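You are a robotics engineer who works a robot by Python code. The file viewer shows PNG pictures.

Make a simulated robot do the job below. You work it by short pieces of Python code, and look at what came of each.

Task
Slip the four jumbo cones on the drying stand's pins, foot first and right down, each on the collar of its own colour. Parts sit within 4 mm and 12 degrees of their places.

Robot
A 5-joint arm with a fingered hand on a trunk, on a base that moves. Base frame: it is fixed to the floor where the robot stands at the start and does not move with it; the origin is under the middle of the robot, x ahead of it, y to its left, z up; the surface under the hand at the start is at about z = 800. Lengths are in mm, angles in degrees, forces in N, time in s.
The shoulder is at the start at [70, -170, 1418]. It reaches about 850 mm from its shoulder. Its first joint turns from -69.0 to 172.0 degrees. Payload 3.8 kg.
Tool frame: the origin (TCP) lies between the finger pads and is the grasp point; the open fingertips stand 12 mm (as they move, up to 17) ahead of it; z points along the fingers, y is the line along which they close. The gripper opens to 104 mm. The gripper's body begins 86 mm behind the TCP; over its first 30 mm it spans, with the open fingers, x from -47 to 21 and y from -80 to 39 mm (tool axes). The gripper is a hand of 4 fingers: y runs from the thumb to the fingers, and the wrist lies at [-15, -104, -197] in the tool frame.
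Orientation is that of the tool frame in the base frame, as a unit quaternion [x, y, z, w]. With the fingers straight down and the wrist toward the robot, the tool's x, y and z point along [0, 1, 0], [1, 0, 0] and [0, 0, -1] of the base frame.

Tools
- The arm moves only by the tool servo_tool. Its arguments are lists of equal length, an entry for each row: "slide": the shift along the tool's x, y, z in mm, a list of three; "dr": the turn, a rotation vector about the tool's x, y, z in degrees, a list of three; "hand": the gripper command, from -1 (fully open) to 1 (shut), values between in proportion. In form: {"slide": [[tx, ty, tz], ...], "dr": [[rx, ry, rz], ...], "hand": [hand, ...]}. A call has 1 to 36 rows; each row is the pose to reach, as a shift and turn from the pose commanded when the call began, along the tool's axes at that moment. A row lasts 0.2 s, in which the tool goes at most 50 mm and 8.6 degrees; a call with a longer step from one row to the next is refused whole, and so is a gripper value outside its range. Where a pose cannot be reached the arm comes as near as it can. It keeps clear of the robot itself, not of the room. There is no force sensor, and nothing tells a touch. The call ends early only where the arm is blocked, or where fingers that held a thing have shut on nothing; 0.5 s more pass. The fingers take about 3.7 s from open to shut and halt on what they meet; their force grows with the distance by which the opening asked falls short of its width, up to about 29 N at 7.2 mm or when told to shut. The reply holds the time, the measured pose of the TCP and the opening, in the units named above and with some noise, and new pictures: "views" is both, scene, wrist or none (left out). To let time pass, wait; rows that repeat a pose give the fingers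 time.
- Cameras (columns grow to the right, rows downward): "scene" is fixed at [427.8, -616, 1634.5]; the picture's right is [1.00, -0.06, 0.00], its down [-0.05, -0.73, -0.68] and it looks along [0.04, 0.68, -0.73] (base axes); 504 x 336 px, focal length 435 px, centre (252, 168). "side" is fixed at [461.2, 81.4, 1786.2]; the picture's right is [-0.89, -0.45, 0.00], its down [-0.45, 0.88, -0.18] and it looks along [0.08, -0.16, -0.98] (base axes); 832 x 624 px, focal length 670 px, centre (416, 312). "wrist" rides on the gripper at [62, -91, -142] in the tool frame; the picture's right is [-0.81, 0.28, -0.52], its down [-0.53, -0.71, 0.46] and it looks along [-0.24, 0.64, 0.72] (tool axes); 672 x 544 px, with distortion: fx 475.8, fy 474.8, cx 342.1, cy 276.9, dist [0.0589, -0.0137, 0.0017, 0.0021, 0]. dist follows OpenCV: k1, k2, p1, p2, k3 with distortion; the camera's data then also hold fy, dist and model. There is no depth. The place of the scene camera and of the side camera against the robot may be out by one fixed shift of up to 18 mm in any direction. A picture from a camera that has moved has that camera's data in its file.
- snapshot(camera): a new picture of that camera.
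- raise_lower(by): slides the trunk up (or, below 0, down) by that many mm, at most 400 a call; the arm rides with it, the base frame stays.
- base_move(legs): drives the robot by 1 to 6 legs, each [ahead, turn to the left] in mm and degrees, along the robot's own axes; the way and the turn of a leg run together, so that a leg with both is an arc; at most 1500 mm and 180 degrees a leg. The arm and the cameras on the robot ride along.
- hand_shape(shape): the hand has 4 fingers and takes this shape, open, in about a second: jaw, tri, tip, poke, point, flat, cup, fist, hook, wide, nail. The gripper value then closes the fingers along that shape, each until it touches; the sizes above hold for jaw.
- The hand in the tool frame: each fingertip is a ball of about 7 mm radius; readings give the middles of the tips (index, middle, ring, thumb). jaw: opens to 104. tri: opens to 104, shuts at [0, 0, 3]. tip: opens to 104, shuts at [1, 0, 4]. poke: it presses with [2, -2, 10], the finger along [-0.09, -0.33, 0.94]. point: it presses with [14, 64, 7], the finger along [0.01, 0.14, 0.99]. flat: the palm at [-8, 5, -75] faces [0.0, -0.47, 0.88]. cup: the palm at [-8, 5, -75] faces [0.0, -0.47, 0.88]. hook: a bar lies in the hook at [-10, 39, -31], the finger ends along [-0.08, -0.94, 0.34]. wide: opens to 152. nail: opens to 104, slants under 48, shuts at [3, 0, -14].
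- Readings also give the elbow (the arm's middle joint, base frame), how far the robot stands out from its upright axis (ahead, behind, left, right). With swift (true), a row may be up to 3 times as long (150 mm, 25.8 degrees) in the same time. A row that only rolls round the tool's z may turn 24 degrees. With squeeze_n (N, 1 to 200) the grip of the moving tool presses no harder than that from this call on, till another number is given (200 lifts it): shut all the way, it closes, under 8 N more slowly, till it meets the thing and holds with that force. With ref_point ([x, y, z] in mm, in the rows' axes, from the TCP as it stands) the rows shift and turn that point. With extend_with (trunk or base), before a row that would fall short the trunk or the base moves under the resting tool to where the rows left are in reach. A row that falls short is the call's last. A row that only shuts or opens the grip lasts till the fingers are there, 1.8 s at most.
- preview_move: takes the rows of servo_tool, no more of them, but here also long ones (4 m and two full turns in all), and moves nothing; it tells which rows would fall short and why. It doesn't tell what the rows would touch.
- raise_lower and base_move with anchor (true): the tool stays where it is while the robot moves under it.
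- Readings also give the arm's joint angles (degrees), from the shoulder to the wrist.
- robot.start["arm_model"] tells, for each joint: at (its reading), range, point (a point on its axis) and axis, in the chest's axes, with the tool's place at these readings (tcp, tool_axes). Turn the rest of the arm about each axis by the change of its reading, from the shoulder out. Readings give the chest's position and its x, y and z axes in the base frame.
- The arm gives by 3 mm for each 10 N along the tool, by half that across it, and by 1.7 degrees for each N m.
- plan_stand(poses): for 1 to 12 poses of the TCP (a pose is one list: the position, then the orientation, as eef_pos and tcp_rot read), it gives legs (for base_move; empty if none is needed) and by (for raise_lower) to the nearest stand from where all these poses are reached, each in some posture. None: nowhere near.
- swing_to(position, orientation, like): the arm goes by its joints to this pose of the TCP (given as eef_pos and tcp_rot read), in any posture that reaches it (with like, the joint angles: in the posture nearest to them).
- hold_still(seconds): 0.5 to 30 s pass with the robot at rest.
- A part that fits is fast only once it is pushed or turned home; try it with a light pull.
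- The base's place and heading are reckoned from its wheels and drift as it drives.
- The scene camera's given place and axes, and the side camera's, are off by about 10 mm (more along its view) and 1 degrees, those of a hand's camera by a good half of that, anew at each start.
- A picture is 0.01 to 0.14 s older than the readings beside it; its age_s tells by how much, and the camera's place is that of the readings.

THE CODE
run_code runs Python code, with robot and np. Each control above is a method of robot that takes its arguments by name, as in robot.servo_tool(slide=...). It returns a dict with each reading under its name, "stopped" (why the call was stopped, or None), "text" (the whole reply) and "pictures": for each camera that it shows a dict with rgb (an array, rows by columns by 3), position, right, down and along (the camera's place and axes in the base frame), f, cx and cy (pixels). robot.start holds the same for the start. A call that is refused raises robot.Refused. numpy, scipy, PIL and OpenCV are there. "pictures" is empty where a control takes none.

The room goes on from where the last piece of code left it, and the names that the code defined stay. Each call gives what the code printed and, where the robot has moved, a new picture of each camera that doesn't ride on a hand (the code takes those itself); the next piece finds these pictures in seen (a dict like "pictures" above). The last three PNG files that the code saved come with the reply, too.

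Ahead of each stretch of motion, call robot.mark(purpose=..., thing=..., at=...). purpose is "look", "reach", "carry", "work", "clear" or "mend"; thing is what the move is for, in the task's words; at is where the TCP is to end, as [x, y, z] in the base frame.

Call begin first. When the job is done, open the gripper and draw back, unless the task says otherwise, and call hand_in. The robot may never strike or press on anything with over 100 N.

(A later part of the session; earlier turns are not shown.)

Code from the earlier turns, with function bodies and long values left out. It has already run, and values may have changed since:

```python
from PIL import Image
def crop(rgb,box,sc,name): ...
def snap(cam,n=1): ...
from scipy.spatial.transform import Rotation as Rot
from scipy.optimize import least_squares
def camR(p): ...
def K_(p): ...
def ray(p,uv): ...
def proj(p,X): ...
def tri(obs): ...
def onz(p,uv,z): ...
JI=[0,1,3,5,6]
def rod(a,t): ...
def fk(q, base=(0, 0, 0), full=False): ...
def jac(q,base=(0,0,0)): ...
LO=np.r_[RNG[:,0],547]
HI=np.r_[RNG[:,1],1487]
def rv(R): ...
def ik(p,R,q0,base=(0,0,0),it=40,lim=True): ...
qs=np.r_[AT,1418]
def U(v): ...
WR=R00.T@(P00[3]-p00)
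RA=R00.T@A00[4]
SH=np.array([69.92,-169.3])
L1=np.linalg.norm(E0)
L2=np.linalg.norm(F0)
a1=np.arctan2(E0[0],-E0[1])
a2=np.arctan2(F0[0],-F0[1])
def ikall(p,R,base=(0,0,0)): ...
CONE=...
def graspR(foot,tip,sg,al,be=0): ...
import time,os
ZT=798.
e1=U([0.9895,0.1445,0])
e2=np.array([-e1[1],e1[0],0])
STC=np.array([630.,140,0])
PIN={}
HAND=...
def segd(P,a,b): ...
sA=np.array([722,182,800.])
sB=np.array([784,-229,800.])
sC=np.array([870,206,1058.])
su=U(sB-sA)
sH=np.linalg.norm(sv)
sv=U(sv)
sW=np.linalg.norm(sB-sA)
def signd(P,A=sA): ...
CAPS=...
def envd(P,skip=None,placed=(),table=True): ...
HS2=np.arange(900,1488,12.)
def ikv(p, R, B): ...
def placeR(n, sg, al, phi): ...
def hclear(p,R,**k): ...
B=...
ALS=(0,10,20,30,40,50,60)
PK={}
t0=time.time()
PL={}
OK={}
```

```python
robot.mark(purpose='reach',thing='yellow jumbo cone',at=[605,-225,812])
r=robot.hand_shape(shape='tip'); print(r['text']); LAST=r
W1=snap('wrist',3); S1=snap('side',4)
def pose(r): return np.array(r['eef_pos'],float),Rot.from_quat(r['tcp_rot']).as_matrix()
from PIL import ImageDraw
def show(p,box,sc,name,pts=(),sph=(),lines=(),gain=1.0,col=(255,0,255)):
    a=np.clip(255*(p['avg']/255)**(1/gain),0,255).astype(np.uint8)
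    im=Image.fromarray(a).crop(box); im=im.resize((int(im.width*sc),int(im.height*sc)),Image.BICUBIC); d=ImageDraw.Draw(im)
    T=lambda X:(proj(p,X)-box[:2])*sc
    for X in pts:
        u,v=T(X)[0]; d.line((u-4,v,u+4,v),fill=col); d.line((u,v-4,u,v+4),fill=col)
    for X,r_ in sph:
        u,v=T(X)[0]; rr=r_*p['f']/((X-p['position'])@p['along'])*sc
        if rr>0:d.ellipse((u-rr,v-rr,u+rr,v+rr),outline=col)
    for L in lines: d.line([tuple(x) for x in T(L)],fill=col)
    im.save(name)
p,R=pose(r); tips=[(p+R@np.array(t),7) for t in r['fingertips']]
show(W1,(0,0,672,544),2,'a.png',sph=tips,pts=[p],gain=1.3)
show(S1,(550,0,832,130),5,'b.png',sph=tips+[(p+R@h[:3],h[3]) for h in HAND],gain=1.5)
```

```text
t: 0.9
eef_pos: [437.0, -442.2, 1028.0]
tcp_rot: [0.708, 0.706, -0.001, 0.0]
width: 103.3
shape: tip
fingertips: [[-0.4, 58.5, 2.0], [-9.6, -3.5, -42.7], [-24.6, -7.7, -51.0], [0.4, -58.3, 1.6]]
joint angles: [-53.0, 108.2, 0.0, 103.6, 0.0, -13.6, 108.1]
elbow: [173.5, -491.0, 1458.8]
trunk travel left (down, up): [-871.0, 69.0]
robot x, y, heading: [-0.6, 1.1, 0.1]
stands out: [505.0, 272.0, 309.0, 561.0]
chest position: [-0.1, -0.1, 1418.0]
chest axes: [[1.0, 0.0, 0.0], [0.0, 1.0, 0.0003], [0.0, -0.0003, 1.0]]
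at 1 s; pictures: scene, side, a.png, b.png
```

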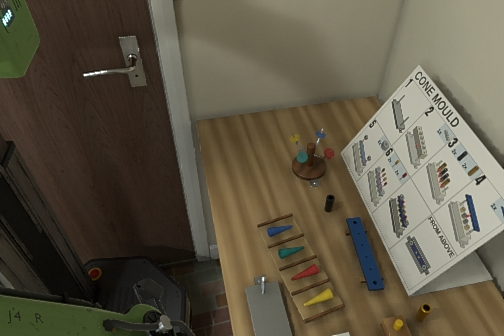

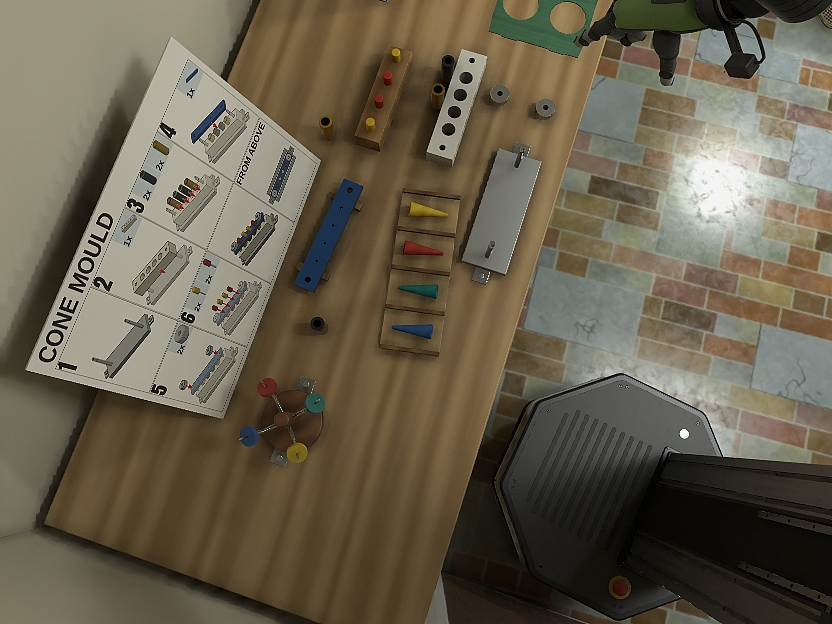

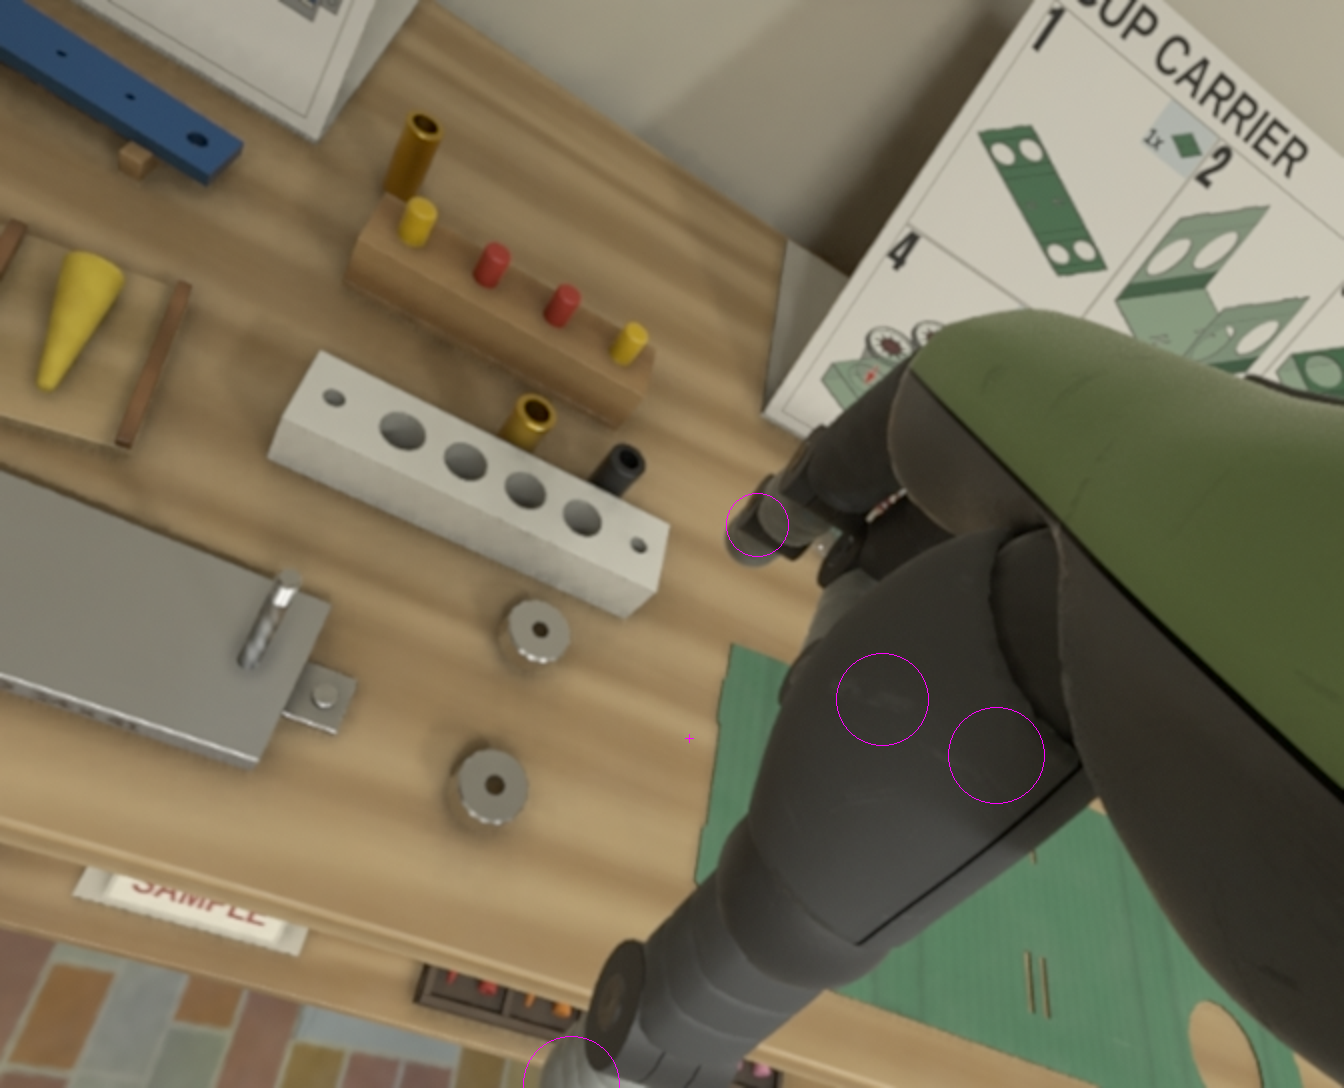

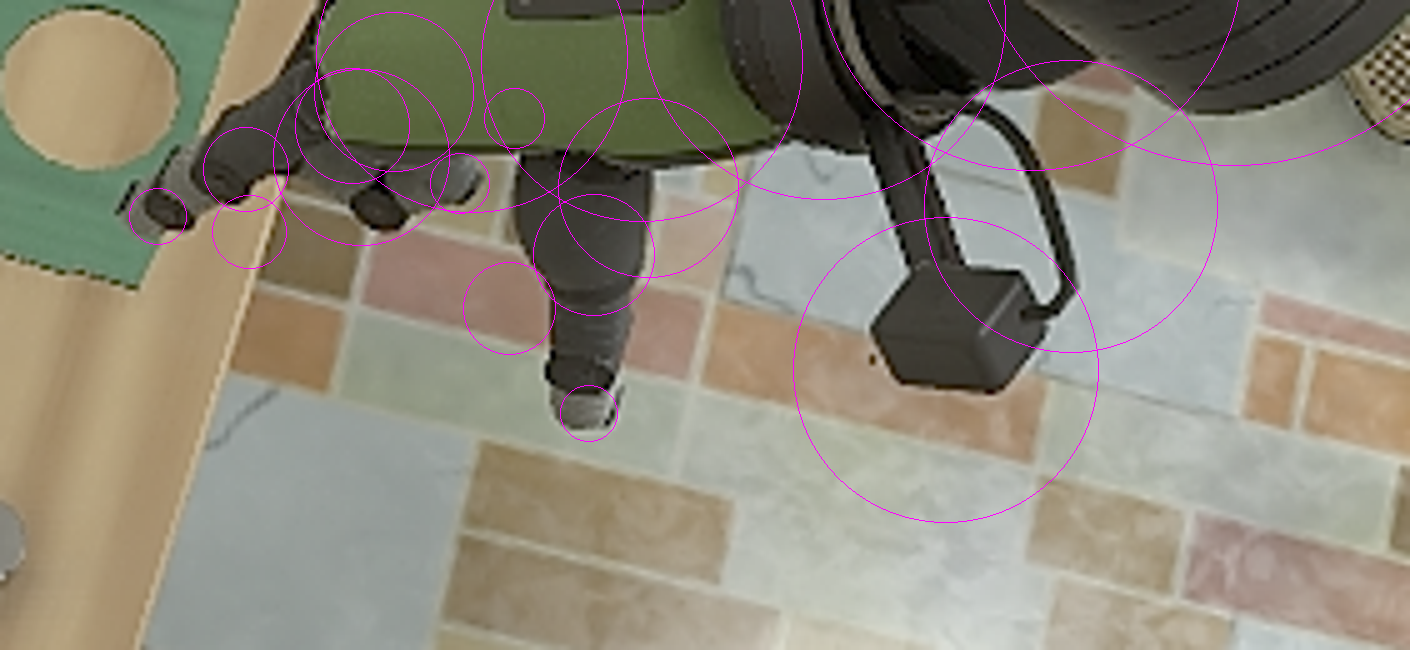

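```python
HAND=np.array([[2,26,-12,8],[5,38,-35,10],[8,25,-72,13],[-11,36,-32,10],[-11,14,-27,9],[-28,34,-36,10],[-27,12,-32,9],[-10,-3,-43,8],[-25,-8,-51,8],[-12,12,-80,35],[-12,-22,-102,35],[-15,-53,-129,35],[-15,-80,-165,38],[-15,-104,-197,46],
 [0,-26,-20,11],[0,-36,-50,15],[0,-36,-78,20],[65,-98,-150,20],[45,-112,-168,14],[40,-85,-155,12]],float)
B=np.array([(*(e1*a+e2*b)[:2],h) for a in np.arange(-200,41,40) for b in np.arange(-700,1,35) for h in np.arange(10,126,5)])
ALS=(15,20,25,30,35);PK={};PL={}
for c,(f,t) in CONE.items():
    f=np.array(f,float);t=np.array(t,float);p=f+U(t-f)*20+[0,0,1];b,n=PIN[c]
    for al in ALS:
        R=graspR(f,t,-1,al); cl=hclear(p-R[:,2]*5,R); PK[c,al]=ikv(p-R[:,2]*5,R,B)
        L=[np.zeros((0,9))]
        for ph in range(120,330,5):
            R=placeR(n,-1,al,ph);pp=b+n*20-R[:,2]*5;h=hclear(pp,R,skip=c)
            if h>4:
                r=ikv(pp,R,B);L.append(np.c_[r,np.full(len(r),ph),np.full(len(r),h)])
        PL[c,al]=np.vstack(L);print(c,al,'pick clear',round(cl),len(PK[c,al]))
BEST={}
for c in CONE:
    BEST[c]={}
    for al in ALS[1:]:
        for a in PK[c,al]:
            b=PL[c,al];b=b[b[:,0]==a[0]]
            if not len(b):continue
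            cost=np.abs(b[:,1:6]-a[1:6]).max(1)+np.abs(b[:,6]-a[6])*.5
            j=cost.argmin();i=int(a[0])
            if i not in BEST[c] or cost[j]<BEST[c][i][0]:BEST[c][i]=(cost[j],al,a[1:].round().astype(int).tolist(),b[j,1:].round().astype(int).tolist())
for grp in (('yellow','red'),('teal','blue'),('yellow','red','blue'),tuple(CONE)):
    I=[i for i in range(len(B)) if all(i in BEST[c] for c in grp)];I.sort(key=lambda i:sum(BEST[c][i][0] for c in grp));print('=====',grp,len(I))
    for i in I[:6]:
        print(B[i].round())
        for c in grp:print('    ',c,*BEST[c][i][1:])
```

```text
yellow 15 pick clear 19 411
yellow 20 pick clear 19 510
yellow 25 pick clear 18 533
yellow 30 pick clear 11 509
yellow 35 pick clear 0 487
red 15 pick clear 19 358
red 20 pick clear 19 426
red 25 pick clear 19 454
red 30 pick clear 15 421
red 35 pick clear 7 392
teal 15 pick clear 19 757
teal 20 pick clear 19 640
teal 25 pick clear 19 540
teal 30 pick clear 18 463
teal 35 pick clear 16 400
blue 15 pick clear 19 805
blue 20 pick clear 19 689
blue 25 pick clear 19 580
blue 30 pick clear 18 498
blue 35 pick clear 16 436
===== ('yellow', 'red') 498
[ -19. -144.  100.]
     yellow 35 [-52, 34, 59, -47, -159, 1428] [-45, 59, 57, 35, -34, 1428, 250, 22]
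     red 35 [-44, 33, 59, -54, -162, 1452] [32, 45, 75, -42, -29, 1404, 145, 22]
[ -24. -110.  105.]
     yellow 35 [-59, 31, 58, -42, -154, 1404] [-53, 60, 48, 53, -34, 1404, 260, 22]
     red 35 [-47, 30, 52, -46, -157, 1452] [-1, 41, 65, -36, 11, 1440, 140, 22]
[-119.  -17.   65.]
     yellow 35 [-29, 49, 57, -42, 164, 1368] [-21, 55, 87, -7, -44, 1320, 210, 22]
     red 30 [-21, 45, 56, -49, 156, 1404] [-61, 100, 56, -30, 83, 1404, 145, 21]
[  60. -133.   70.]
     yellow 35 [-60, 56, 116, -86, -165, 1284] [-21, 45, 123, -45, -53, 1248, 215, 22]
     red 20 [-34, 37, 96, -86, 162, 1392] [-10, 37, 49, 56, -21, 1392, 220, 19]
[  60. -133.   85.]
     yellow 30 [-59, 42, 93, -70, -164, 1380] [-44, 62, 92, 8, -42, 1380, 245, 21]
     red 35 [-60, 46, 111, -87, -160, 1320] [-19, 55, 30, 93, -6, 1296, 245, 9]
[  70. -202.   90.]
     yellow 35 [-59, 42, 103, -82, -159, 1344] [-47, 76, 95, 5, -24, 1344, 250, 22]
     red 35 [-51, 40, 106, -92, -164, 1344] [-16, 51, 30, 83, -6, 1332, 240, 22]
===== ('teal', 'blue') 355
[ -78. -294.   75.]
     teal 30 [-54, 105, 45, 89, 95, 1056] [-9, 77, 71, 50, -23, 1056, 250, 17]
     blue 35 [-44, 113, 44, 98, 110, 948] [-54, 141, 31, 51, 81, 936, 200, 22]
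[ -93. -191.   70.]
     teal 35 [-57, 106, 33, 107, 93, 1008] [-14, 90, 60, 74, -18, 1008, 265, 22]
     blue 35 [-53, 109, 44, 97, 98, 1020] [-45, 130, 57, 37, 65, 1020, 205, 22]
[ -29. -358.  100.]
     teal 35 [-59, 79, 35, 91, 92, 1152] [-26, 77, 31, 88, -34, 1152, 280, 22]
     blue 35 [-56, 83, 41, 84, 97, 1152] [-48, 102, 44, 36, 55, 1152, 215, 22]
[ -24. -393.   85.]
     teal 35 [-52, 100, 52, 82, 103, 1080] [-14, 81, 69, 48, -21, 1080, 260, 22]
     blue 30 [-49, 105, 59, 71, 105, 1080] [-60, 134, 50, 20, 80, 1080, 200, 21]
[ -34. -323.   95.]
     teal 35 [-60, 82, 39, 89, 90, 1152] [-27, 78, 38, 86, -35, 1152, 280, 22]
     blue 35 [-57, 86, 45, 82, 95, 1152] [-45, 103, 47, 41, 51, 1140, 220, 22]
[ -73. -329.   80.]
     teal 30 [-54, 102, 43, 88, 96, 1068] [-10, 78, 63, 56, -25, 1068, 255, 21]
     blue 30 [-49, 107, 49, 84, 103, 1032] [-55, 134, 47, 29, 75, 1032, 200, 21]
===== ('yellow', 'red', 'blue') 212
[-104. -121.   65.]
     yellow 25 [-9, 42, 47, -51, 145, 1428] [7, 27, 50, 14, -80, 1416, 205, 20]
     red 30 [-18, 45, 74, -69, 155, 1368] [-51, 99, 63, -34, 74, 1356, 155, 21]
     blue 30 [-58, 108, 47, 93, 88, 1056] [-41, 125, 69, 26, 53, 1056, 205, 21]
[-114.  -52.   60.]
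     yellow 25 [-6, 43, 38, -41, 140, 1428] [13, 23, 32, 30, -84, 1452, 200, 20]
     red 30 [-18, 46, 71, -62, 151, 1368] [-48, 95, 59, -32, 69, 1380, 150, 21]
     blue 30 [-60, 110, 40, 101, 84, 1032] [-35, 124, 65, 40, 49, 1008, 210, 21]
[-109.  -87.   65.]
     yellow 30 [-18, 45, 54, -49, 154, 1404] [0, 31, 62, 5, -71, 1404, 205, 21]
     red 25 [-12, 41, 57, -59, 147, 1416] [-58, 109, 78, -42, 83, 1296, 155, 20]
     blue 35 [-59, 108, 35, 107, 89, 1020] [-37, 124, 53, 55, 53, 984, 215, 22]
[-74. -46.  55.]
     yellow 20 [-8, 40, 52, -52, 133, 1428] [3, 20, 55, 21, -90, 1416, 200, 19]
     red 35 [-30, 53, 96, -75, 161, 1296] [-60, 131, 95, -33, 106, 1212, 155, 22]
     blue 35 [-60, 114, 52, 95, 86, 1056] [-37, 132, 77, 30, 57, 1032, 205, 22]
[-79. -12.  50.]
     yellow 20 [-5, 41, 52, -51, 128, 1416] [7, 16, 47, 28, -93, 1428, 195, 19]
     red 35 [-27, 53, 96, -73, 155, 1284] [-56, 132, 96, -30, 103, 1188, 155, 22]
     blue 35 [-59, 119, 49, 100, 86, 1020] [-36, 138, 79, 29, 61, 1008, 200, 22]
[ -29. -358.   80.]
     yellow 30 [-15, 41, 77, -85, 163, 1368] [-51, 125, 93, -52, 34, 1140, 205, 21]
     red 35 [-13, 44, 95, -105, 165, 1272] [-60, 128, 81, -31, 110, 1176, 175, 22]
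     blue 30 [-49, 107, 62, 71, 103, 1080] [-57, 138, 56, 19, 79, 1068, 200, 21]
===== ('yellow', 'red', 'teal', 'blue') 107
[ -93. -191.   70.]
     yellow 35 [-25, 48, 75, -67, 166, 1356] [5, 32, 74, -18, -66, 1344, 205, 22]
     red 35 [-21, 47, 86, -81, 163, 1320] [-56, 121, 84, -27, 100, 1188, 165, 22]
     teal 35 [-57, 106, 33, 107, 93, 1008] [-14, 90, 60, 74, -18, 1008, 265, 22]
     blue 35 [-53, 109, 44, 97, 98, 1020] [-45, 130, 57, 37, 65, 1020, 205, 22]
[-69. -81.  55.]
     yellow 20 [-9, 40, 59, -60, 135, 1416] [6, 18, 57, 17, -92, 1404, 200, 19]
     red 35 [-26, 52, 101, -83, 158, 1272] [-54, 132, 96, -32, 104, 1176, 160, 22]
     teal 35 [-61, 114, 45, 102, 85, 1032] [-14, 88, 79, 63, -18, 1020, 255, 22]
     blue 35 [-55, 117, 56, 92, 91, 1032] [-38, 140, 77, 26, 66, 1008, 200, 22]
[ -88. -225.   70.]
     yellow 35 [-22, 48, 78, -73, 164, 1344] [-55, 134, 101, -58, 48, 1128, 195, 22]
     red 35 [-18, 47, 90, -88, 161, 1296] [-51, 122, 84, -24, 98, 1152, 170, 22]
     teal 35 [-54, 108, 37, 104, 97, 996] [-11, 90, 67, 64, -15, 996, 260, 22]
     blue 30 [-52, 110, 51, 86, 96, 1044] [-47, 135, 63, 23, 68, 1032, 200, 21]
[ -29. -358.   80.]
     yellow 30 [-15, 41, 77, -85, 163, 1368] [-51, 125, 93, -52, 34, 1140, 205, 21]
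     red 35 [-13, 44, 95, -105, 165, 1272] [-60, 128, 81, -31, 110, 1176, 175, 22]
     teal 35 [-52, 103, 54, 82, 101, 1080] [-13, 79, 76, 42, -21, 1080, 255, 22]
     blue 30 [-49, 107, 62, 71, 103, 1080] [-57, 138, 56, 19, 79, 1068, 200, 21]
[ -44. -254.   70.]
     yellow 20 [-8, 37, 65, -74, 146, 1416] [13, 21, 51, 9, -89, 1392, 210, 19]
     red 35 [-19, 47, 103, -101, 162, 1260] [-57, 130, 90, -33, 107, 1176, 170, 22]
     teal 30 [-57, 106, 59, 77, 90, 1116] [-13, 69, 81, 42, -31, 1116, 245, 12]
     blue 35 [-49, 112, 62, 81, 102, 1044] [-50, 140, 66, 22, 76, 1056, 200, 22]
[  -4. -248.   70.]
     yellow 30 [-26, 44, 96, -89, 163, 1332] [4, 27, 95, -34, -75, 1272, 210, 21]
     red 35 [-22, 47, 114, -108, 164, 1236] [-58, 133, 98, -42, 110, 1188, 170, 22]
     teal 30 [-60, 103, 69, 67, 86, 1164] [-17, 63, 85, 39, -38, 1164, 245, 12]
     blue 35 [-53, 109, 73, 69, 98, 1104] [-50, 140, 79, 9, 76, 1104, 200, 22]
at 1 s; pictures: none, as the robot has not moved
```

```python
def ik5(pt,ax,P,N,q0,base,it=30):
    q=np.array(q0,float)
    for i in range(it):
        p,R,Pj,A=fk(q,base,True); x=p+R@pt; a=R@ax
        e=np.r_[P-x,(N-a)*200]
        if np.linalg.norm(e)<0.005:break
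        J=np.vstack([np.cross(A,x-Pj).T,np.cross(A,a).T*200])*np.pi/180
        dq=np.linalg.solve(J.T@J+1e-4*np.eye(5),J.T@e);m=np.abs(dq).max()
        if m>10:dq*=10/m
        q[:5]+=dq
    return q,np.linalg.norm(e)
def axT(al): g=np.radians(al-7.6); return np.array([-np.cos(g),0,-np.sin(g)])
PP=np.array([0,0,6.])
def pickq(c,q0,base,dz=0):
    f,t=map(lambda v:np.array(v,float),CONE[c]);P=f+U(t-f)*20+[0,0,1+dz];R=graspR(f,t,-1,0)
    q,e=ik5(PP,np.array([0,1.,0]),P,R[:,1],q0,base);Rq=fk(q,base)[1]
    return q,e,np.degrees(np.arctan2(Rq[:,2]@R[:,0],-Rq[2,2]))
def placeq(c,al,q0,base,s=0):
    b,n=PIN[c];q,e=ik5(PP,axT(al),b+n*(20+s),n,q0,base);R=fk(q,base)[1];v=-R[:,2];v=v-n*(v@n)
    return q,e,np.degrees(np.arctan2(v[1],v[0]))%360
def ri(q): return np.round(q).astype(int).tolist()
def study(c,base,placed,als=(25,30,35),dh=50):
    f,t=map(lambda v:np.array(v,float),CONE[c]);P=f+U(t-f)*20+[0,0,1];b,n=PIN[c]
    for al in als:
        R=graspR(f,t,-1,al)
        for q in ikall(P-R@PP,R,base):
            q2,e2_,al2=pickq(c,q,base,40)
            print(' ',c,al,'pick',ri(q),'clr %.0f'%hclear(*fk(q,base)),'up40: al %.0f e%.0f'%(al2,e2_),ri(q2))
            seen_=[]
            for ph in range(120,330,6):
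                R=placeR(n,-1,al,ph)
                for qq in ikall(b+n*20-R@PP,R,base):
                    if abs(qq[5]-q[5])<dh:
                        qq[5]=q[5];qq,e,p_=placeq(c,al,qq,base)
                        if e<.1 and all(abs(p_-s_)>1 for s_ in seen_):
                            seen_.append(p_);q3,e3,p3=placeq(c,al,qq,base,35)
                            print('        place',ri(qq),'phi %.0f clr %.0f'%(p_,hclear(*fk(qq,base),skip=c,placed=placed)),'up35: phi %.0f e%.0f'%(p3,e3))
for a,b_,h in ((0,-100,98),(0,-150,98),(0,-200,98),(0,-130,85),(0,-60,85),(35,-150,90)):
    base=(*(e1*a+e2*b_)[:2],h);print(ri(base))
    study('red',base,());study('yellow',base,('red',))
for a,b_,h in ((0,-350,98),(0,-430,98),(0,-500,98),(35,-430,98),(0,-430,90)):
    base=(*(e1*a+e2*b_)[:2],h);print(ri(base))
    study('blue',base,('red','yellow'));study('teal',base,('red','yellow','blue'))
```

```text
up40: al 33 e0 [-55, 34, 71, -56, -159, 1464]
        place [-38, 50, 59, 30, -46, 1464] phi 246 clr 22 up35: phi 253 e0
  yellow 35 pick [-62, 37, 80, -60, -153, 1391] clr 0 up40: al 38 e0 [-69, 41, 90, -65, -145, 1391]
        place [-56, 72, 66, 41, -30, 1391] phi 265 clr 23 up35: phi 277 e0
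[29, -198, 98]
  red 35 pick [-46, 34, 79, -72, -162, 1426] clr 6 up40: al 39 e0 [-52, 38, 89, -78, -156, 1426]
        place [-31, 57, 77, -51, 60, 1426] phi 144 clr 23 up35: phi 149 e0
  yellow 30 pick [-40, 31, 57, -54, -169, 1479] clr 11 up40: al 33 e0 [-49, 34, 71, -61, -162, 1479]
        place [-28, 44, 58, 21, -49, 1479] phi 239 clr 22 up35: phi 243 e0
  yellow 35 pick [-53, 36, 77, -64, -158, 1417] clr 0 up40: al 38 e0 [-60, 39, 87, -70, -151, 1417]
        place [-44, 62, 73, 18, -31, 1417] phi 248 clr 23 up35: phi 258 e0
[19, -129, 85]
  red 35 pick [-54, 44, 96, -77, -163, 1364] clr 6 up40: al 39 e0 [-61, 49, 104, -82, -154, 1364]
        place [-37, 67, 94, -54, 61, 1364] phi 148 clr 23 up35: phi 150 e9
        place [-11, 50, 16, 83, -2, 1364] phi 227 clr 23 up35: phi 230 e0
  yellow 30 pick [-51, 40, 77, -60, -170, 1419] clr 11 up40: al 33 e0 [-58, 44, 87, -65, -162, 1419]
        place [-35, 52, 80, 10, -48, 1419] phi 236 clr 22 up35: phi 242 e0
  yellow 35 pick [-62, 47, 92, -67, -157, 1358] clr 0 up40: al 39 e0 [-70, 53, 100, -72, -147, 1358]
        place [-51, 79, 84, 23, -28, 1358] phi 255 clr 23 up35: phi 271 e0
[9, -59, 85]
  red 30 pick [-54, 40, 80, -61, -168, 1410] clr 14 up40: al 33 e0 [-62, 45, 90, -66, -159, 1410]
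        place [-31, 57, 86, -61, 52, 1410] phi 134 clr 22 up35: phi 140 e0
  yellow 30 pick [-61, 42, 77, -52, -163, 1394] clr 11 up40: al 32 e0 [-70, 48, 86, -56, -154, 1394]
        place [-51, 67, 74, 34, -41, 1394] phi 254 clr 22 up35: phi 267 e0
[56, -143, 90]
  red 30 pick [-51, 36, 90, -75, -167, 1407] clr 14 up40: al 33 e0 [-57, 40, 99, -80, -160, 1407]
        place [-20, 51, 86, -74, 46, 1407] phi 130 clr 22 up35: phi 142 e0
  red 35 pick [-59, 42, 103, -83, -157, 1350] clr 6 up40: al 39 e0 [-65, 47, 111, -87, -149, 1350]
        place [-55, 81, 103, -61, 86, 1350] phi 149 clr 23 up35: phi 149 e59
  yellow 30 pick [-58, 38, 87, -66, -163, 1402] clr 11 up40: al 33 e0 [-65, 42, 96, -71, -156, 1402]
        place [-46, 63, 83, 18, -40, 1402] phi 251 clr 22 up35: phi 263 e0
[51, -346, 98]
  blue 25 pick [-60, 79, 69, 49, 84, 1276] clr 20 up40: al 35 e0 [-59, 81, 63, 63, 92, 1276]
        place [15, 48, 71, -66, -24, 1276] phi 171 clr 0 up35: phi 170 e0
        place [-69, 117, 79, -25, 76, 1276] phi 191 clr -0 up35: phi 196 e0
  blue 30 pick [-59, 80, 66, 56, 88, 1257] clr 19 up40: al 39 e0 [-58, 81, 60, 68, 95, 1257]
        place [21, 47, 68, -73, -25, 1257] phi 166 clr 9 up35: phi 165 e0
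        place [-57, 107, 78, -12, 63, 1257] phi 200 clr 9 up35: phi 215 e0
  blue 35 pick [-59, 81, 63, 62, 92, 1236] clr 17 up40: al 44 e0 [-57, 82, 57, 75, 99, 1236]
        place [27, 47, 64, -79, -24, 1236] phi 162 clr 15 up35: phi 162 e0
        place [-45, 97, 67, 18, 47, 1236] phi 219 clr 23 up35: phi 223 e0
  teal 25 pick [-62, 74, 64, 54, 78, 1289] clr 20 up40: al 35 e0 [-62, 76, 58, 67, 86, 1289]
        place [-20, 55, 40, 77, -54, 1289] phi 268 clr 5 up35: phi 280 e0
  teal 30 pick [-62, 75, 61, 61, 82, 1269] clr 19 up40: al 39 e0 [-62, 77, 55, 73, 89, 1269]
        place [-27, 63, 47, 74, -49, 1269] phi 276 clr 22 up35: phi 289 e0
  teal 35 pick [-62, 76, 58, 68, 86, 1247] clr 17 up40: al 44 e0 [-61, 78, 53, 80, 93, 1247]
        place [-35, 72, 50, 74, -46, 1247] phi 285 clr 23 up35: phi 299 e0
[62, -425, 98]
  blue 25 pick [-55, 87, 71, 46, 93, 1235] clr 20 up40: al 34 e0 [-54, 88, 64, 60, 100, 1235]
        place [-71, 125, 67, -13, 83, 1235] phi 196 clr 1 up35: phi 198 e0
  blue 30 pick [-55, 88, 67, 53, 97, 1215] clr 19 up40: al 39 e0 [-53, 89, 62, 66, 104, 1215]
        place [38, 43, 56, -67, -38, 1215] phi 174 clr 9 up35: phi 174 e0
        place [-65, 122, 66, -3, 80, 1215] phi 200 clr 9 up35: phi 202 e0
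  blue 35 pick [-54, 88, 64, 60, 101, 1193] clr 17 up40: al 43 e0 [-51, 89, 59, 72, 108, 1193]
        place [-60, 120, 62, 8, 77, 1193] phi 204 clr 17 up35: phi 206 e0
  teal 25 pick [-58, 81, 67, 50, 86, 1261] clr 20 up40: al 35 e0 [-57, 83, 61, 64, 94, 1261]
        place [-14, 56, 48, 62, -50, 1261] phi 263 clr 8 up35: phi 273 e0
  teal 30 pick [-58, 82, 64, 57, 90, 1241] clr 19 up40: al 39 e0 [-57, 84, 58, 70, 98, 1241]
        place [-20, 63, 54, 59, -44, 1241] phi 269 clr 19 up35: phi 281 e0
  teal 35 pick [-57, 83, 61, 64, 94, 1219] clr 17 up40: al 43 e0 [-55, 84, 56, 76, 101, 1219]
        place [-26, 72, 58, 59, -38, 1219] phi 276 clr 23 up35: phi 289 e0
[72, -495, 98]
  blue 25 pick [-51, 96, 70, 46, 102, 1181] clr 20 up40: al 33 e0 [-49, 96, 65, 59, 109, 1181]
        place [-73, 132, 53, 1, 89, 1181] phi 199 clr 2 up35: phi 200 e0
  blue 30 pick [-50, 96, 67, 54, 106, 1158] clr 19 up40: al 37 e0 [-47, 96, 62, 65, 113, 1158]
        place [-69, 131, 49, 11, 89, 1158] phi 201 clr 10 up35: phi 201 e0
  blue 35 pick [-48, 96, 64, 61, 110, 1131] clr 17 up40: al 42 e0 [-45, 97, 59, 71, 117, 1131]
        place [-68, 131, 43, 22, 91, 1131] phi 202 clr 17 up35: phi 200 e0
  teal 25 pick [-55, 89, 68, 48, 95, 1222] clr 20 up40: al 34 e0 [-53, 90, 62, 61, 102, 1222]
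        place [-7, 56, 56, 48, -47, 1222] phi 256 clr 10 up35: phi 266 e0
  teal 30 pick [-54, 90, 65, 56, 99, 1200] clr 19 up40: al 38 e0 [-52, 90, 60, 67, 105, 1200]
        place [-12, 63, 62, 44, -39, 1200] phi 260 clr 22 up35: phi 271 e0
  teal 35 pick [-53, 90, 62, 63, 103, 1176] clr 17 up40: al 43 e0 [-50, 91, 57, 74, 109, 1176]
        place [-17, 71, 66, 43, -31, 1176] phi 265 clr 23 up35: phi 278 e0
[97, -420, 98]
  blue 25 pick [-56, 86, 78, 39, 92, 1252] clr 20 up40: al 36 e0 [-54, 87, 72, 54, 100, 1252]
        place [26, 42, 67, -64, -35, 1252] phi 179 clr 3 up35: phi 178 e0
        place [-71, 127, 74, -20, 84, 1252] phi 197 clr 1 up35: phi 200 e0
  blue 30 pick [-55, 87, 75, 46, 96, 1234] clr 19 up40: al 40 e0 [-53, 87, 69, 59, 103, 1234]
        place [32, 42, 64, -70, -34, 1234] phi 175 clr 10 up35: phi 175 e0
        place [-65, 123, 73, -11, 81, 1234] phi 200 clr 9 up35: phi 204 e0
  blue 35 pick [-55, 87, 72, 53, 99, 1215] clr 17 up40: al 44 e0 [-52, 88, 67, 65, 107, 1215]
        place [-60, 120, 71, 1, 77, 1215] phi 205 clr 17 up35: phi 208 e0
  teal 25 pick [-59, 80, 75, 43, 85, 1279] clr 20 up40: al 36 e0 [-58, 82, 68, 58, 93, 1279]
        place [-17, 54, 55, 59, -53, 1279] phi 265 clr 6 up35: phi 276 e0
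  teal 30 pick [-59, 81, 72, 49, 89, 1261] clr 19 up40: al 40 e0 [-57, 82, 66, 63, 97, 1261]
        place [-23, 62, 61, 55, -47, 1261] phi 271 clr 20 up35: phi 283 e0
  teal 35 pick [-58, 82, 69, 56, 93, 1242] clr 17 up40: al 45 e0 [-57, 83, 63, 69, 100, 1242]
        place [-28, 70, 64, 54, -41, 1242] phi 278 clr 23 up35: phi 292 e0
[62, -425, 90]
  blue 25 pick [-53, 98, 78, 44, 98, 1188] clr 20 up40: al 34 e0 [-51, 99, 72, 57, 105, 1188]
        place [-67, 135, 68, -9, 84, 1188] phi 199 clr 2 up35: phi 200 e0
  blue 30 pick [-52, 99, 74, 51, 102, 1166] clr 19 up40: al 38 e0 [-49, 99, 70, 62, 109, 1166]
        place [47, 35, 59, -71, -49, 1166] phi 179 clr 10 up35: phi 180 e0
        place [-63, 134, 66, 1, 83, 1166] phi 201 clr 10 up35: phi 203 e0
  blue 35 pick [-50, 99, 71, 58, 106, 1142] clr 17 up40: al 42 e0 [-47, 99, 67, 68, 113, 1142]
        place [-60, 133, 61, 13, 84, 1142] phi 204 clr 17 up35: phi 205 e0
  teal 25 pick [-57, 92, 74, 47, 90, 1225] clr 20 up40: al 34 e0 [-55, 93, 69, 60, 98, 1225]
        place [-11, 54, 67, 44, -49, 1225] phi 253 clr 7 up35: phi 263 e0
  teal 30 pick [-56, 93, 71, 54, 95, 1204] clr 19 up40: al 39 e0 [-54, 93, 66, 66, 102, 1204]
        place [-15, 62, 72, 40, -41, 1204] phi 257 clr 22 up35: phi 269 e0
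  teal 35 pick [-55, 93, 68, 61, 99, 1182] clr 17 up40: al 43 e0 [-53, 94, 64, 72, 105, 1182]
        place [-19, 70, 75, 39, -33, 1182] phi 263 clr 23 up35: phi 277 e0
at 1 s; pictures: none, as the robot has not moved
```

```python
for a,b_,h in ((0,-130,98.3),(0,-150,98.3),(0,-170,98.3),(-8,-150,95),(15,-150,95),(20,-170,98.3)):
    base=(*(e1*a+e2*b_)[:2],h);print(a,b_,ri(base))
    for H in (1418,1440):
      for c,qa,qb in (('red',[-50,36,80,-65,-163],[-25,55,75,-55,50]),('yellow',[-55,36,75,-60,-160],[-45,60,70,25,-38])):
        q,e,al=pickq(c,qa+[H],base);q2,_,_=pickq(c,q,base,60);qq,e_,ph=placeq(c,al,qb+[H],base);q3,e3,p3=placeq(c,al,qq,base,35)
        print('  ',c,ri(q),'al %.0f clr %.0f'%(al,hclear(*fk(q,base))),'q1up',round(q2[0]),'| place',ri(qq[:5]),'e %.0f phi %.0f'%(e_,ph),ri(q3[:5]),'e %.0f phi %.0f'%(e3,p3))
```

```text
0 -130 [19, -129, 98]
   red [-54, 34, 78, -64, -158, 1418] al 34 clr 8 q1up -65 | place [-48, 64, 82, -50, 77] e 0 phi 142 [-65, 77, 87, -49, 97] e 0 phi 144
   yellow [-58, 34, 71, -53, -157, 1418] al 32 clr 6 q1up -70 | place [-51, 63, 64, 39, -37] e 0 phi 259 [-57, 72, 65, 47, -34] e 0 phi 269
   red [-50, 33, 72, -61, -161, 1440] al 32 clr 10 q1up -61 | place [-39, 57, 77, -52, 67] e 0 phi 139 [-51, 66, 82, -50, 80] e 0 phi 143
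   yellow [-53, 32, 64, -50, -161, 1440] al 31 clr 9 q1up -66 | place [-46, 56, 62, 36, -41] e 0 phi 253 [-52, 65, 66, 40, -37] e 0 phi 262
0 -150 [22, -148, 98]
   red [-52, 35, 79, -67, -158, 1418] al 35 clr 7 q1up -62 | place [-45, 63, 82, -50, 74] e 0 phi 144 [-61, 76, 87, -48, 93] e 0 phi 146
   yellow [-57, 35, 73, -57, -157, 1418] al 33 clr 4 q1up -68 | place [-50, 63, 66, 34, -35] e 0 phi 257 [-56, 72, 67, 42, -31] e 0 phi 267
   red [-48, 33, 73, -64, -162, 1440] al 33 clr 10 q1up -59 | place [-35, 56, 76, -52, 64] e 0 phi 140 [-48, 65, 82, -50, 77] e 0 phi 144
   yellow [-52, 33, 66, -53, -161, 1440] al 32 clr 7 q1up -64 | place [-44, 56, 64, 31, -40] e 0 phi 251 [-51, 65, 68, 35, -35] e 0 phi 260
0 -170 [25, -168, 98]
   red [-50, 35, 80, -70, -159, 1418] al 35 clr 6 q1up -60 | place [-41, 62, 81, -50, 71] e 0 phi 145 [-56, 74, 86, -48, 88] e 0 phi 148
   yellow [-55, 35, 75, -60, -158, 1418] al 34 clr 2 q1up -66 | place [-48, 63, 69, 28, -33] e 0 phi 254 [-54, 73, 70, 37, -29] e 0 phi 264
   red [-47, 33, 74, -66, -163, 1440] al 33 clr 9 q1up -57 | place [-32, 55, 74, -52, 61] e 0 phi 140 [-44, 64, 81, -50, 73] e 0 phi 145
   yellow [-51, 33, 68, -56, -161, 1440] al 32 clr 6 q1up -62 | place [-42, 56, 66, 25, -39] e 0 phi 248 [-49, 65, 71, 30, -33] e 0 phi 257
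-8 -150 [14, -150, 95]
   red [-50, 36, 79, -68, -162, 1418] al 34 clr 7 q1up -60 | place [-37, 60, 80, -51, 65] e 0 phi 143 [-51, 71, 85, -48, 80] e 0 phi 147
   yellow [-55, 36, 73, -57, -160, 1418] al 33 clr 4 q1up -66 | place [-46, 62, 70, 26, -36] e 0 phi 250 [-52, 72, 72, 34, -31] e 0 phi 260
   red [-46, 34, 73, -64, -166, 1440] al 32 clr 10 q1up -56 | place [-27, 54, 73, -54, 55] e 0 phi 138 [-39, 62, 80, -51, 66] e 0 phi 143
   yellow [-50, 35, 67, -54, -164, 1440] al 32 clr 8 q1up -62 | place [-40, 55, 67, 24, -41] e 0 phi 245 [-47, 64, 72, 27, -36] e 0 phi 253
15 -150 [37, -146, 95]
   red [-51, 35, 83, -70, -162, 1418] al 33 clr 10 q1up -61 | place [-35, 58, 84, -58, 62] e 0 phi 140 [-50, 70, 90, -56, 78] e 0 phi 145
   yellow [-56, 35, 77, -60, -161, 1418] al 31 clr 8 q1up -67 | place [-47, 62, 73, 27, -38] e 0 phi 254 [-54, 72, 74, 35, -33] e 0 phi 264
   red [-48, 33, 77, -67, -166, 1440] al 31 clr 13 q1up -58 | place [-25, 52, 76, -62, 53] e 0 phi 133 [-38, 61, 84, -58, 65] e 0 phi 141
   yellow [-52, 33, 71, -57, -164, 1440] al 30 clr 11 q1up -63 | place [-42, 55, 70, 25, -44] e 0 phi 248 [-48, 64, 75, 28, -38] e 0 phi 256
20 -170 [44, -165, 98]
   red [-51, 34, 83, -72, -160, 1418] al 34 clr 9 q1up -61 | place [-40, 60, 85, -57, 69] e 0 phi 143 [-55, 72, 90, -54, 86] e 0 phi 147
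   yellow [-57, 34, 78, -62, -158, 1418] al 32 clr 6 q1up -67 | place [-49, 63, 71, 29, -35] e 0 phi 257 [-55, 73, 72, 38, -31] e 0 phi 267
   red [-48, 32, 77, -68, -163, 1440] al 32 clr 11 q1up -57 | place [-30, 54, 78, -59, 59] e 0 phi 137 [-43, 63, 85, -56, 71] e 0 phi 143
   yellow [-52, 32, 72, -59, -162, 1440] al 31 clr 9 q1up -63 | place [-44, 56, 69, 26, -41] e 0 phi 251 [-50, 65, 73, 30, -35] e 0 phi 259
at 1 s; pictures: none, as the robot has not moved
```

```python
QC=qs.copy()   # commanded joints
def rows(path,q0=None):
    q0=QC if q0 is None else q0
    p0,R0_=fk(q0);sl=[];dr=[]
    for q in path:
        p,R=fk(np.r_[q[:5],q0[5]]);sl.append((R0_.T@(p-p0)).round(3).tolist());dr.append(np.degrees(Rot.from_matrix(R0_.T@R).as_rotvec()).round(4).tolist())
    return sl,dr
from scipy.interpolate import PchipInterpolator
def smooth(way,vp=42,vr=8.0,ease=True):
    W=np.array([QC]+[np.r_[w[:5],QC[5]] for w in way]);d=np.r_[0,np.cumsum(np.linalg.norm(np.diff(W,axis=0),axis=1)+1e-6)]
    Q=PchipInterpolator(d,W)(np.linspace(0,d[-1],200));F=[fk(q) for q in Q]
    c=np.r_[0,np.cumsum([max(np.linalg.norm(a[0]-b[0])/vp,np.degrees(np.linalg.norm(Rot.from_matrix(a[1].T@b[1]).as_rotvec()))/vr) for a,b in zip(F,F[1:])])]
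    n=int(np.ceil(c[-1]+(1 if ease else 0)));w=np.ones(n)
    if ease and n>2:w[0]=w[-1]=.5
    s=np.cumsum(w)/w.sum()*c[-1]
    return [np.array([np.interp(x,c,Q[:,j]) for j in range(6)]) for x in s]
def qof(r): return np.r_[np.array(r['joint angles'])[JI],r['chest position'][2]]
def hcmd(w): return 1-2*w/104.
HC=-1.
def prev(path):
    sl,dr=rows(path);return robot.preview_move(slide=sl,dr=dr,hand=[HC]*len(sl))['text'].split('\n')[0]
def go(path,hand=None,**kw):
    global QC,HC,LAST
    sl,dr=rows(path)
    if hand is None:hand=HC
    h=list(hand) if np.ndim(hand) else [float(hand)]*len(sl)
    r=robot.servo_tool(slide=sl,dr=dr,hand=h,**kw);LAST=r;HC=h[-1];QC=np.r_[path[-1][:5],QC[5]]
    print('stopped',r['stopped'],'t',r['t'],'pos',r['eef_pos'],'w',r['width'],'tips',r['fingertips'][0],r['fingertips'][3],'\n  dq',qof(r)-QC)
    if r['stopped']:print(r['text'])
    return r
def ik3(P,q0,base,pt=PP):
    q=np.array(q0,float)
    for i in range(40):
        p,R,Pj,A=fk(q,base,True);x=p+R@pt;J=np.cross(A,x-Pj).T*np.pi/180
        q[:5]+=np.linalg.pinv(J)@(P-x)*.5
    return q
BA=(13,-149.4,95)
qr,_,al=pickq('red',[-50,36,80,-65,-163,1418],BA)
qT=ik3(fk(qr,BA)[0]+[0,0,150],qr,BA);print(qT,fk(qT,BA))
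path=smooth([qT]);print(len(path),prev(path))
for q in path[::3]:
    p,R,P,A=fk(q,full=True);print(ri(p),ri(P[2]),round(hclear(p,R)))
for h in range(0,96,19):
    p,R,P,A=fk(qT,(0,0,h),full=True);print(h,ri(p),ri(P[2]),round(hclear(p,R)))
```

```text
[ -71.4    51.61  110.13  -96.74 -156.68 1418.  ] (array([ 578.11, -168.95,  967.79]), array([[ 0.6 ,  0.47,  0.65],
       [ 0.56, -0.82,  0.08],
       [ 0.58,  0.32, -0.75]]))
33 would fall short: row 26, 27, 28, 29, 30, 31, 32, 33 (row 26: joint 1 at its end (1 is at the shoulder); short by 18.0 mm and 9.0 degrees; no clear posture reaches the last pose from here; with extend_with the robot looks for a place from which the rows are in reach)
[432, -449, 1023] [168, -494, 1454] 176
[394, -499, 998] [141, -502, 1431] 189
[350, -543, 982] [113, -507, 1411] 194
[302, -578, 976] [84, -509, 1392] 206
[253, -603, 975] [54, -507, 1376] 233
[205, -617, 976] [25, -502, 1362] 270
[158, -621, 977] [-4, -495, 1350] 321
[111, -618, 976] [-31, -485, 1340] 376
[63, -609, 973] [-58, -473, 1333] 417
[12, -594, 969] [-84, -459, 1328] 434
[-41, -574, 967] [-109, -444, 1324] 450
0 [-69, -561, 968] [-120, -435, 1323] 459
19 [118, -553, 968] [28, -451, 1323] 356
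38 [291, -485, 968] [173, -417, 1323] 220
57 [433, -363, 968] [300, -338, 1323] 116
76 [528, -202, 968] [393, -222, 1323] 91
95 [565, -20, 968] [444, -82, 1323] 122
at 1 s; pictures: scene, side
```

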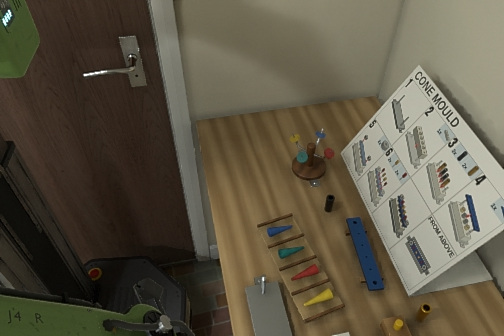

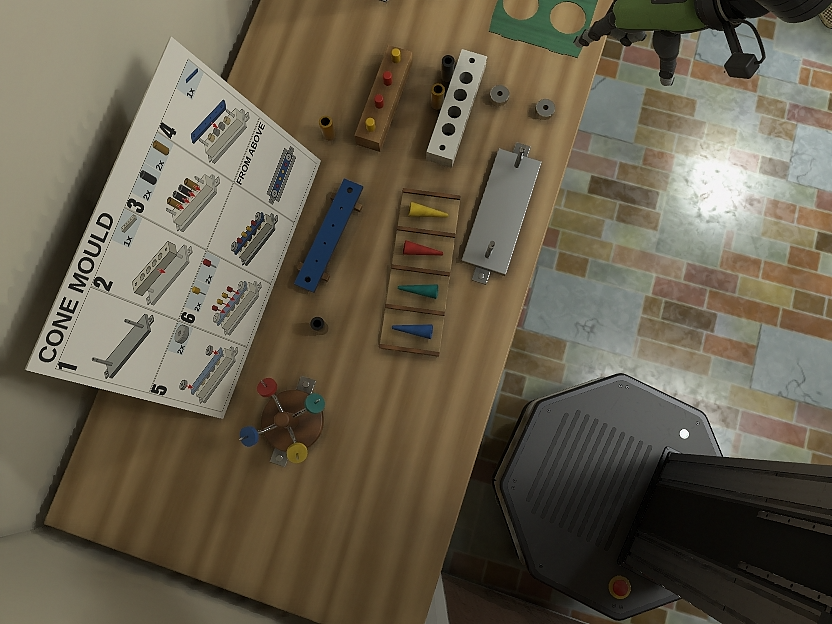

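```python
qT=np.array([-56,44,100,-83,-161,1418.]);print(fk(qT,BA))
path=smooth([qT]);pv=prev(path);print(len(path),pv)
print(min(hclear(*fk(q)) for q in path),min(hclear(*fk(qT+[0,0,0,0,0,30],(0,0,h))) for h in range(0,100,3)))
if pv.startswith('every'):
    robot.mark(purpose='reach',thing='red jumbo cone',at=[583,-168,812])
    r=go(path,hand=np.linspace(-1,hcmd(34),len(path)-3).tolist()+[hcmd(34)]*3);print(r['text'],fk(QC))
    W2=snap('wrist',3);p,R=pose(r);show(W2,(0,0,672,544),2,'a.png',sph=[(p+R@np.array(t),7) for t in r['fingertips']],gain=1.3)
```

```text
(array([ 561.28, -101.16,  882.09]), array([[ 0.72,  0.45,  0.54],
       [ 0.38, -0.89,  0.24],
       [ 0.59,  0.03, -0.81]]))
31 would fall short: row 27 (row 27: the arm can't take that pose from this posture; short by 19.0 mm and 354.0 degrees; another posture of the arm reaches the last pose; with extend_with the robot looks for a place from which the rows are in reach)
177.61773753095562 34.82295624282269
at 1 s; pictures: scene, side
```

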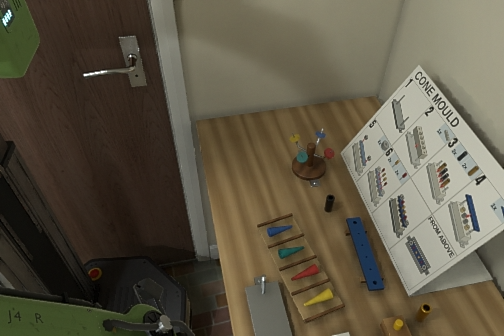

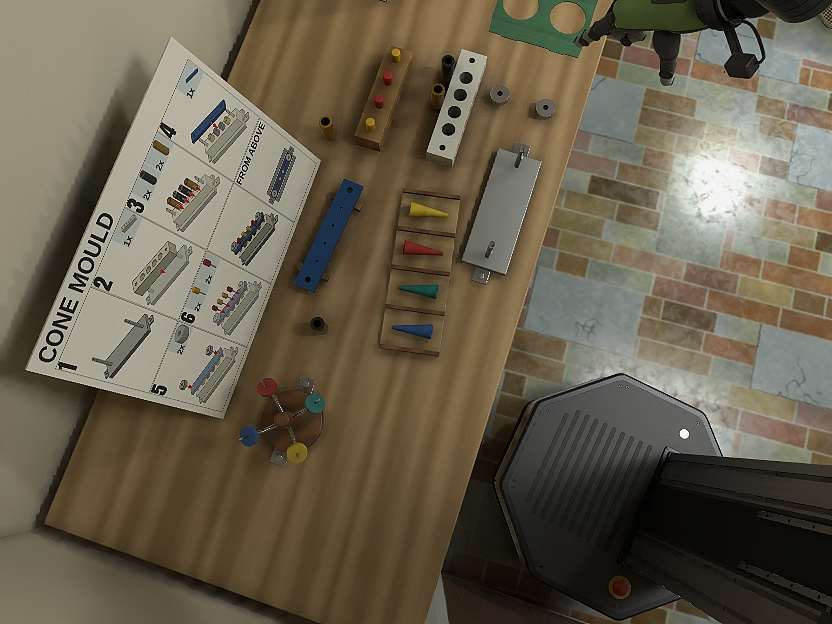

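```python
def rows(path,q0=None):
    q0=QC if q0 is None else q0
    p0,R0_=fk(q0);sl=[];dr=[];last=np.zeros(3)
    for q in path:
        p,R=fk(np.r_[q[:5],q0[5]]);sl.append((R0_.T@(p-p0)).round(3).tolist())
        v=np.degrees(Rot.from_matrix(R0_.T@R).as_rotvec());n=np.linalg.norm(v)
        if n>90 and np.linalg.norm(v*(n-360)/n-last)<np.linalg.norm(v-last):v=v*(n-360)/n
        last=v;dr.append(v.round(4).tolist())
    return sl,dr
def ikw(P,qref,base,pt=PP,W=(1,1,1,1,1),mg=6):
    f=lambda x:np.r_[(lambda pr:pr[0]+pr[1]@pt-P)(fk(np.r_[x,qref[5]],base))*10,(x-qref[:5])*W]
    return np.r_[least_squares(f,np.clip(qref[:5],LO[:5]+mg+.1,HI[:5]-mg-.1),bounds=(LO[:5]+mg,HI[:5]-mg)).x,qref[5]]
qT=ikw(fk(qr,BA)[0]+[0,15,90],qr,BA,W=(1.5,1,1,.7,1));print(qT,fk(qT,BA))
path=smooth([qT],vr=7.5);pv=prev(path);print(len(path),pv)
cl=min(hclear(*fk(qT+[0,0,0,0,0,30],(0,0,h))) for h in range(0,100,3));print(cl,np.linalg.norm(np.diff(rows(path)[1],axis=0),axis=1).max())
if pv.startswith('every') and cl>45:
    robot.mark(purpose='reach',thing='red jumbo cone',at=[583,-168,812])
    r=go(path,hand=np.linspace(-1,hcmd(34),len(path)-3).tolist()+[hcmd(34)]*3);print(r['text'],fk(QC))
    W2=snap('wrist',3);p,R=pose(r);show(W2,(0,0,672,544),2,'a.png',sph=[(p+R@np.array(t),7) for t in r['fingertips']],gain=1.3)
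```

```text
[ -51.3    40.75   94.01  -99.3  -159.45 1418.  ] (array([ 577.75, -153.31,  907.38]), array([[ 0.66,  0.22,  0.72],
       [ 0.34, -0.94, -0.03],
       [ 0.67,  0.26, -0.7 ]]))
35 every row is in reach
55.74223703592307 11.431271825129514
stopped None t 8.4 pos [-52.8, -563.1, 907.7] w 32.6 tips [0.1, 24.2, 3.7] [0.0, -25.0, 3.1] 
  dq [ 0.1  -0.05 -0.11 -0.2  -0.15 -0.4 ]
t: 8.4
eef_pos: [-52.8, -563.1, 907.7]
tcp_rot: [0.726, -0.566, 0.199, 0.336]
width: 32.6
shape: tip
fingertips: [[0.1, 24.2, 3.7], [-9.0, -4.1, -47.0], [-24.7, -7.5, -56.0], [0.0, -25.0, 3.1]]
joint angles: [-51.2, 40.7, 0.0, 93.9, 0.0, -99.5, -159.6]
elbow: [-114.3, -391.4, 1233.9]
joints allow a turn about the tool's z of: [0.0, 0.0]
trunk travel left (down, up): [-871.0, 69.0]
robot x, y, heading: [-0.6, 1.1, 0.1]
stands out: [272.0, 272.0, 309.0, 580.0]
chest position: [-0.0, -0.1, 1417.6]
chest axes: [[1.0, 0.0, -0.0001], [0.0, 1.0, 0.0003], [0.0001, -0.0003, 1.0]] (array([ -53.12, -562.26,  907.38]), array([[ 0.28, -0.96, -0.09],
       [-0.69, -0.13, -0.71],
       [ 0.67,  0.26, -0.7 ]]))
at 8 s; pictures: scene, side, a.png
```

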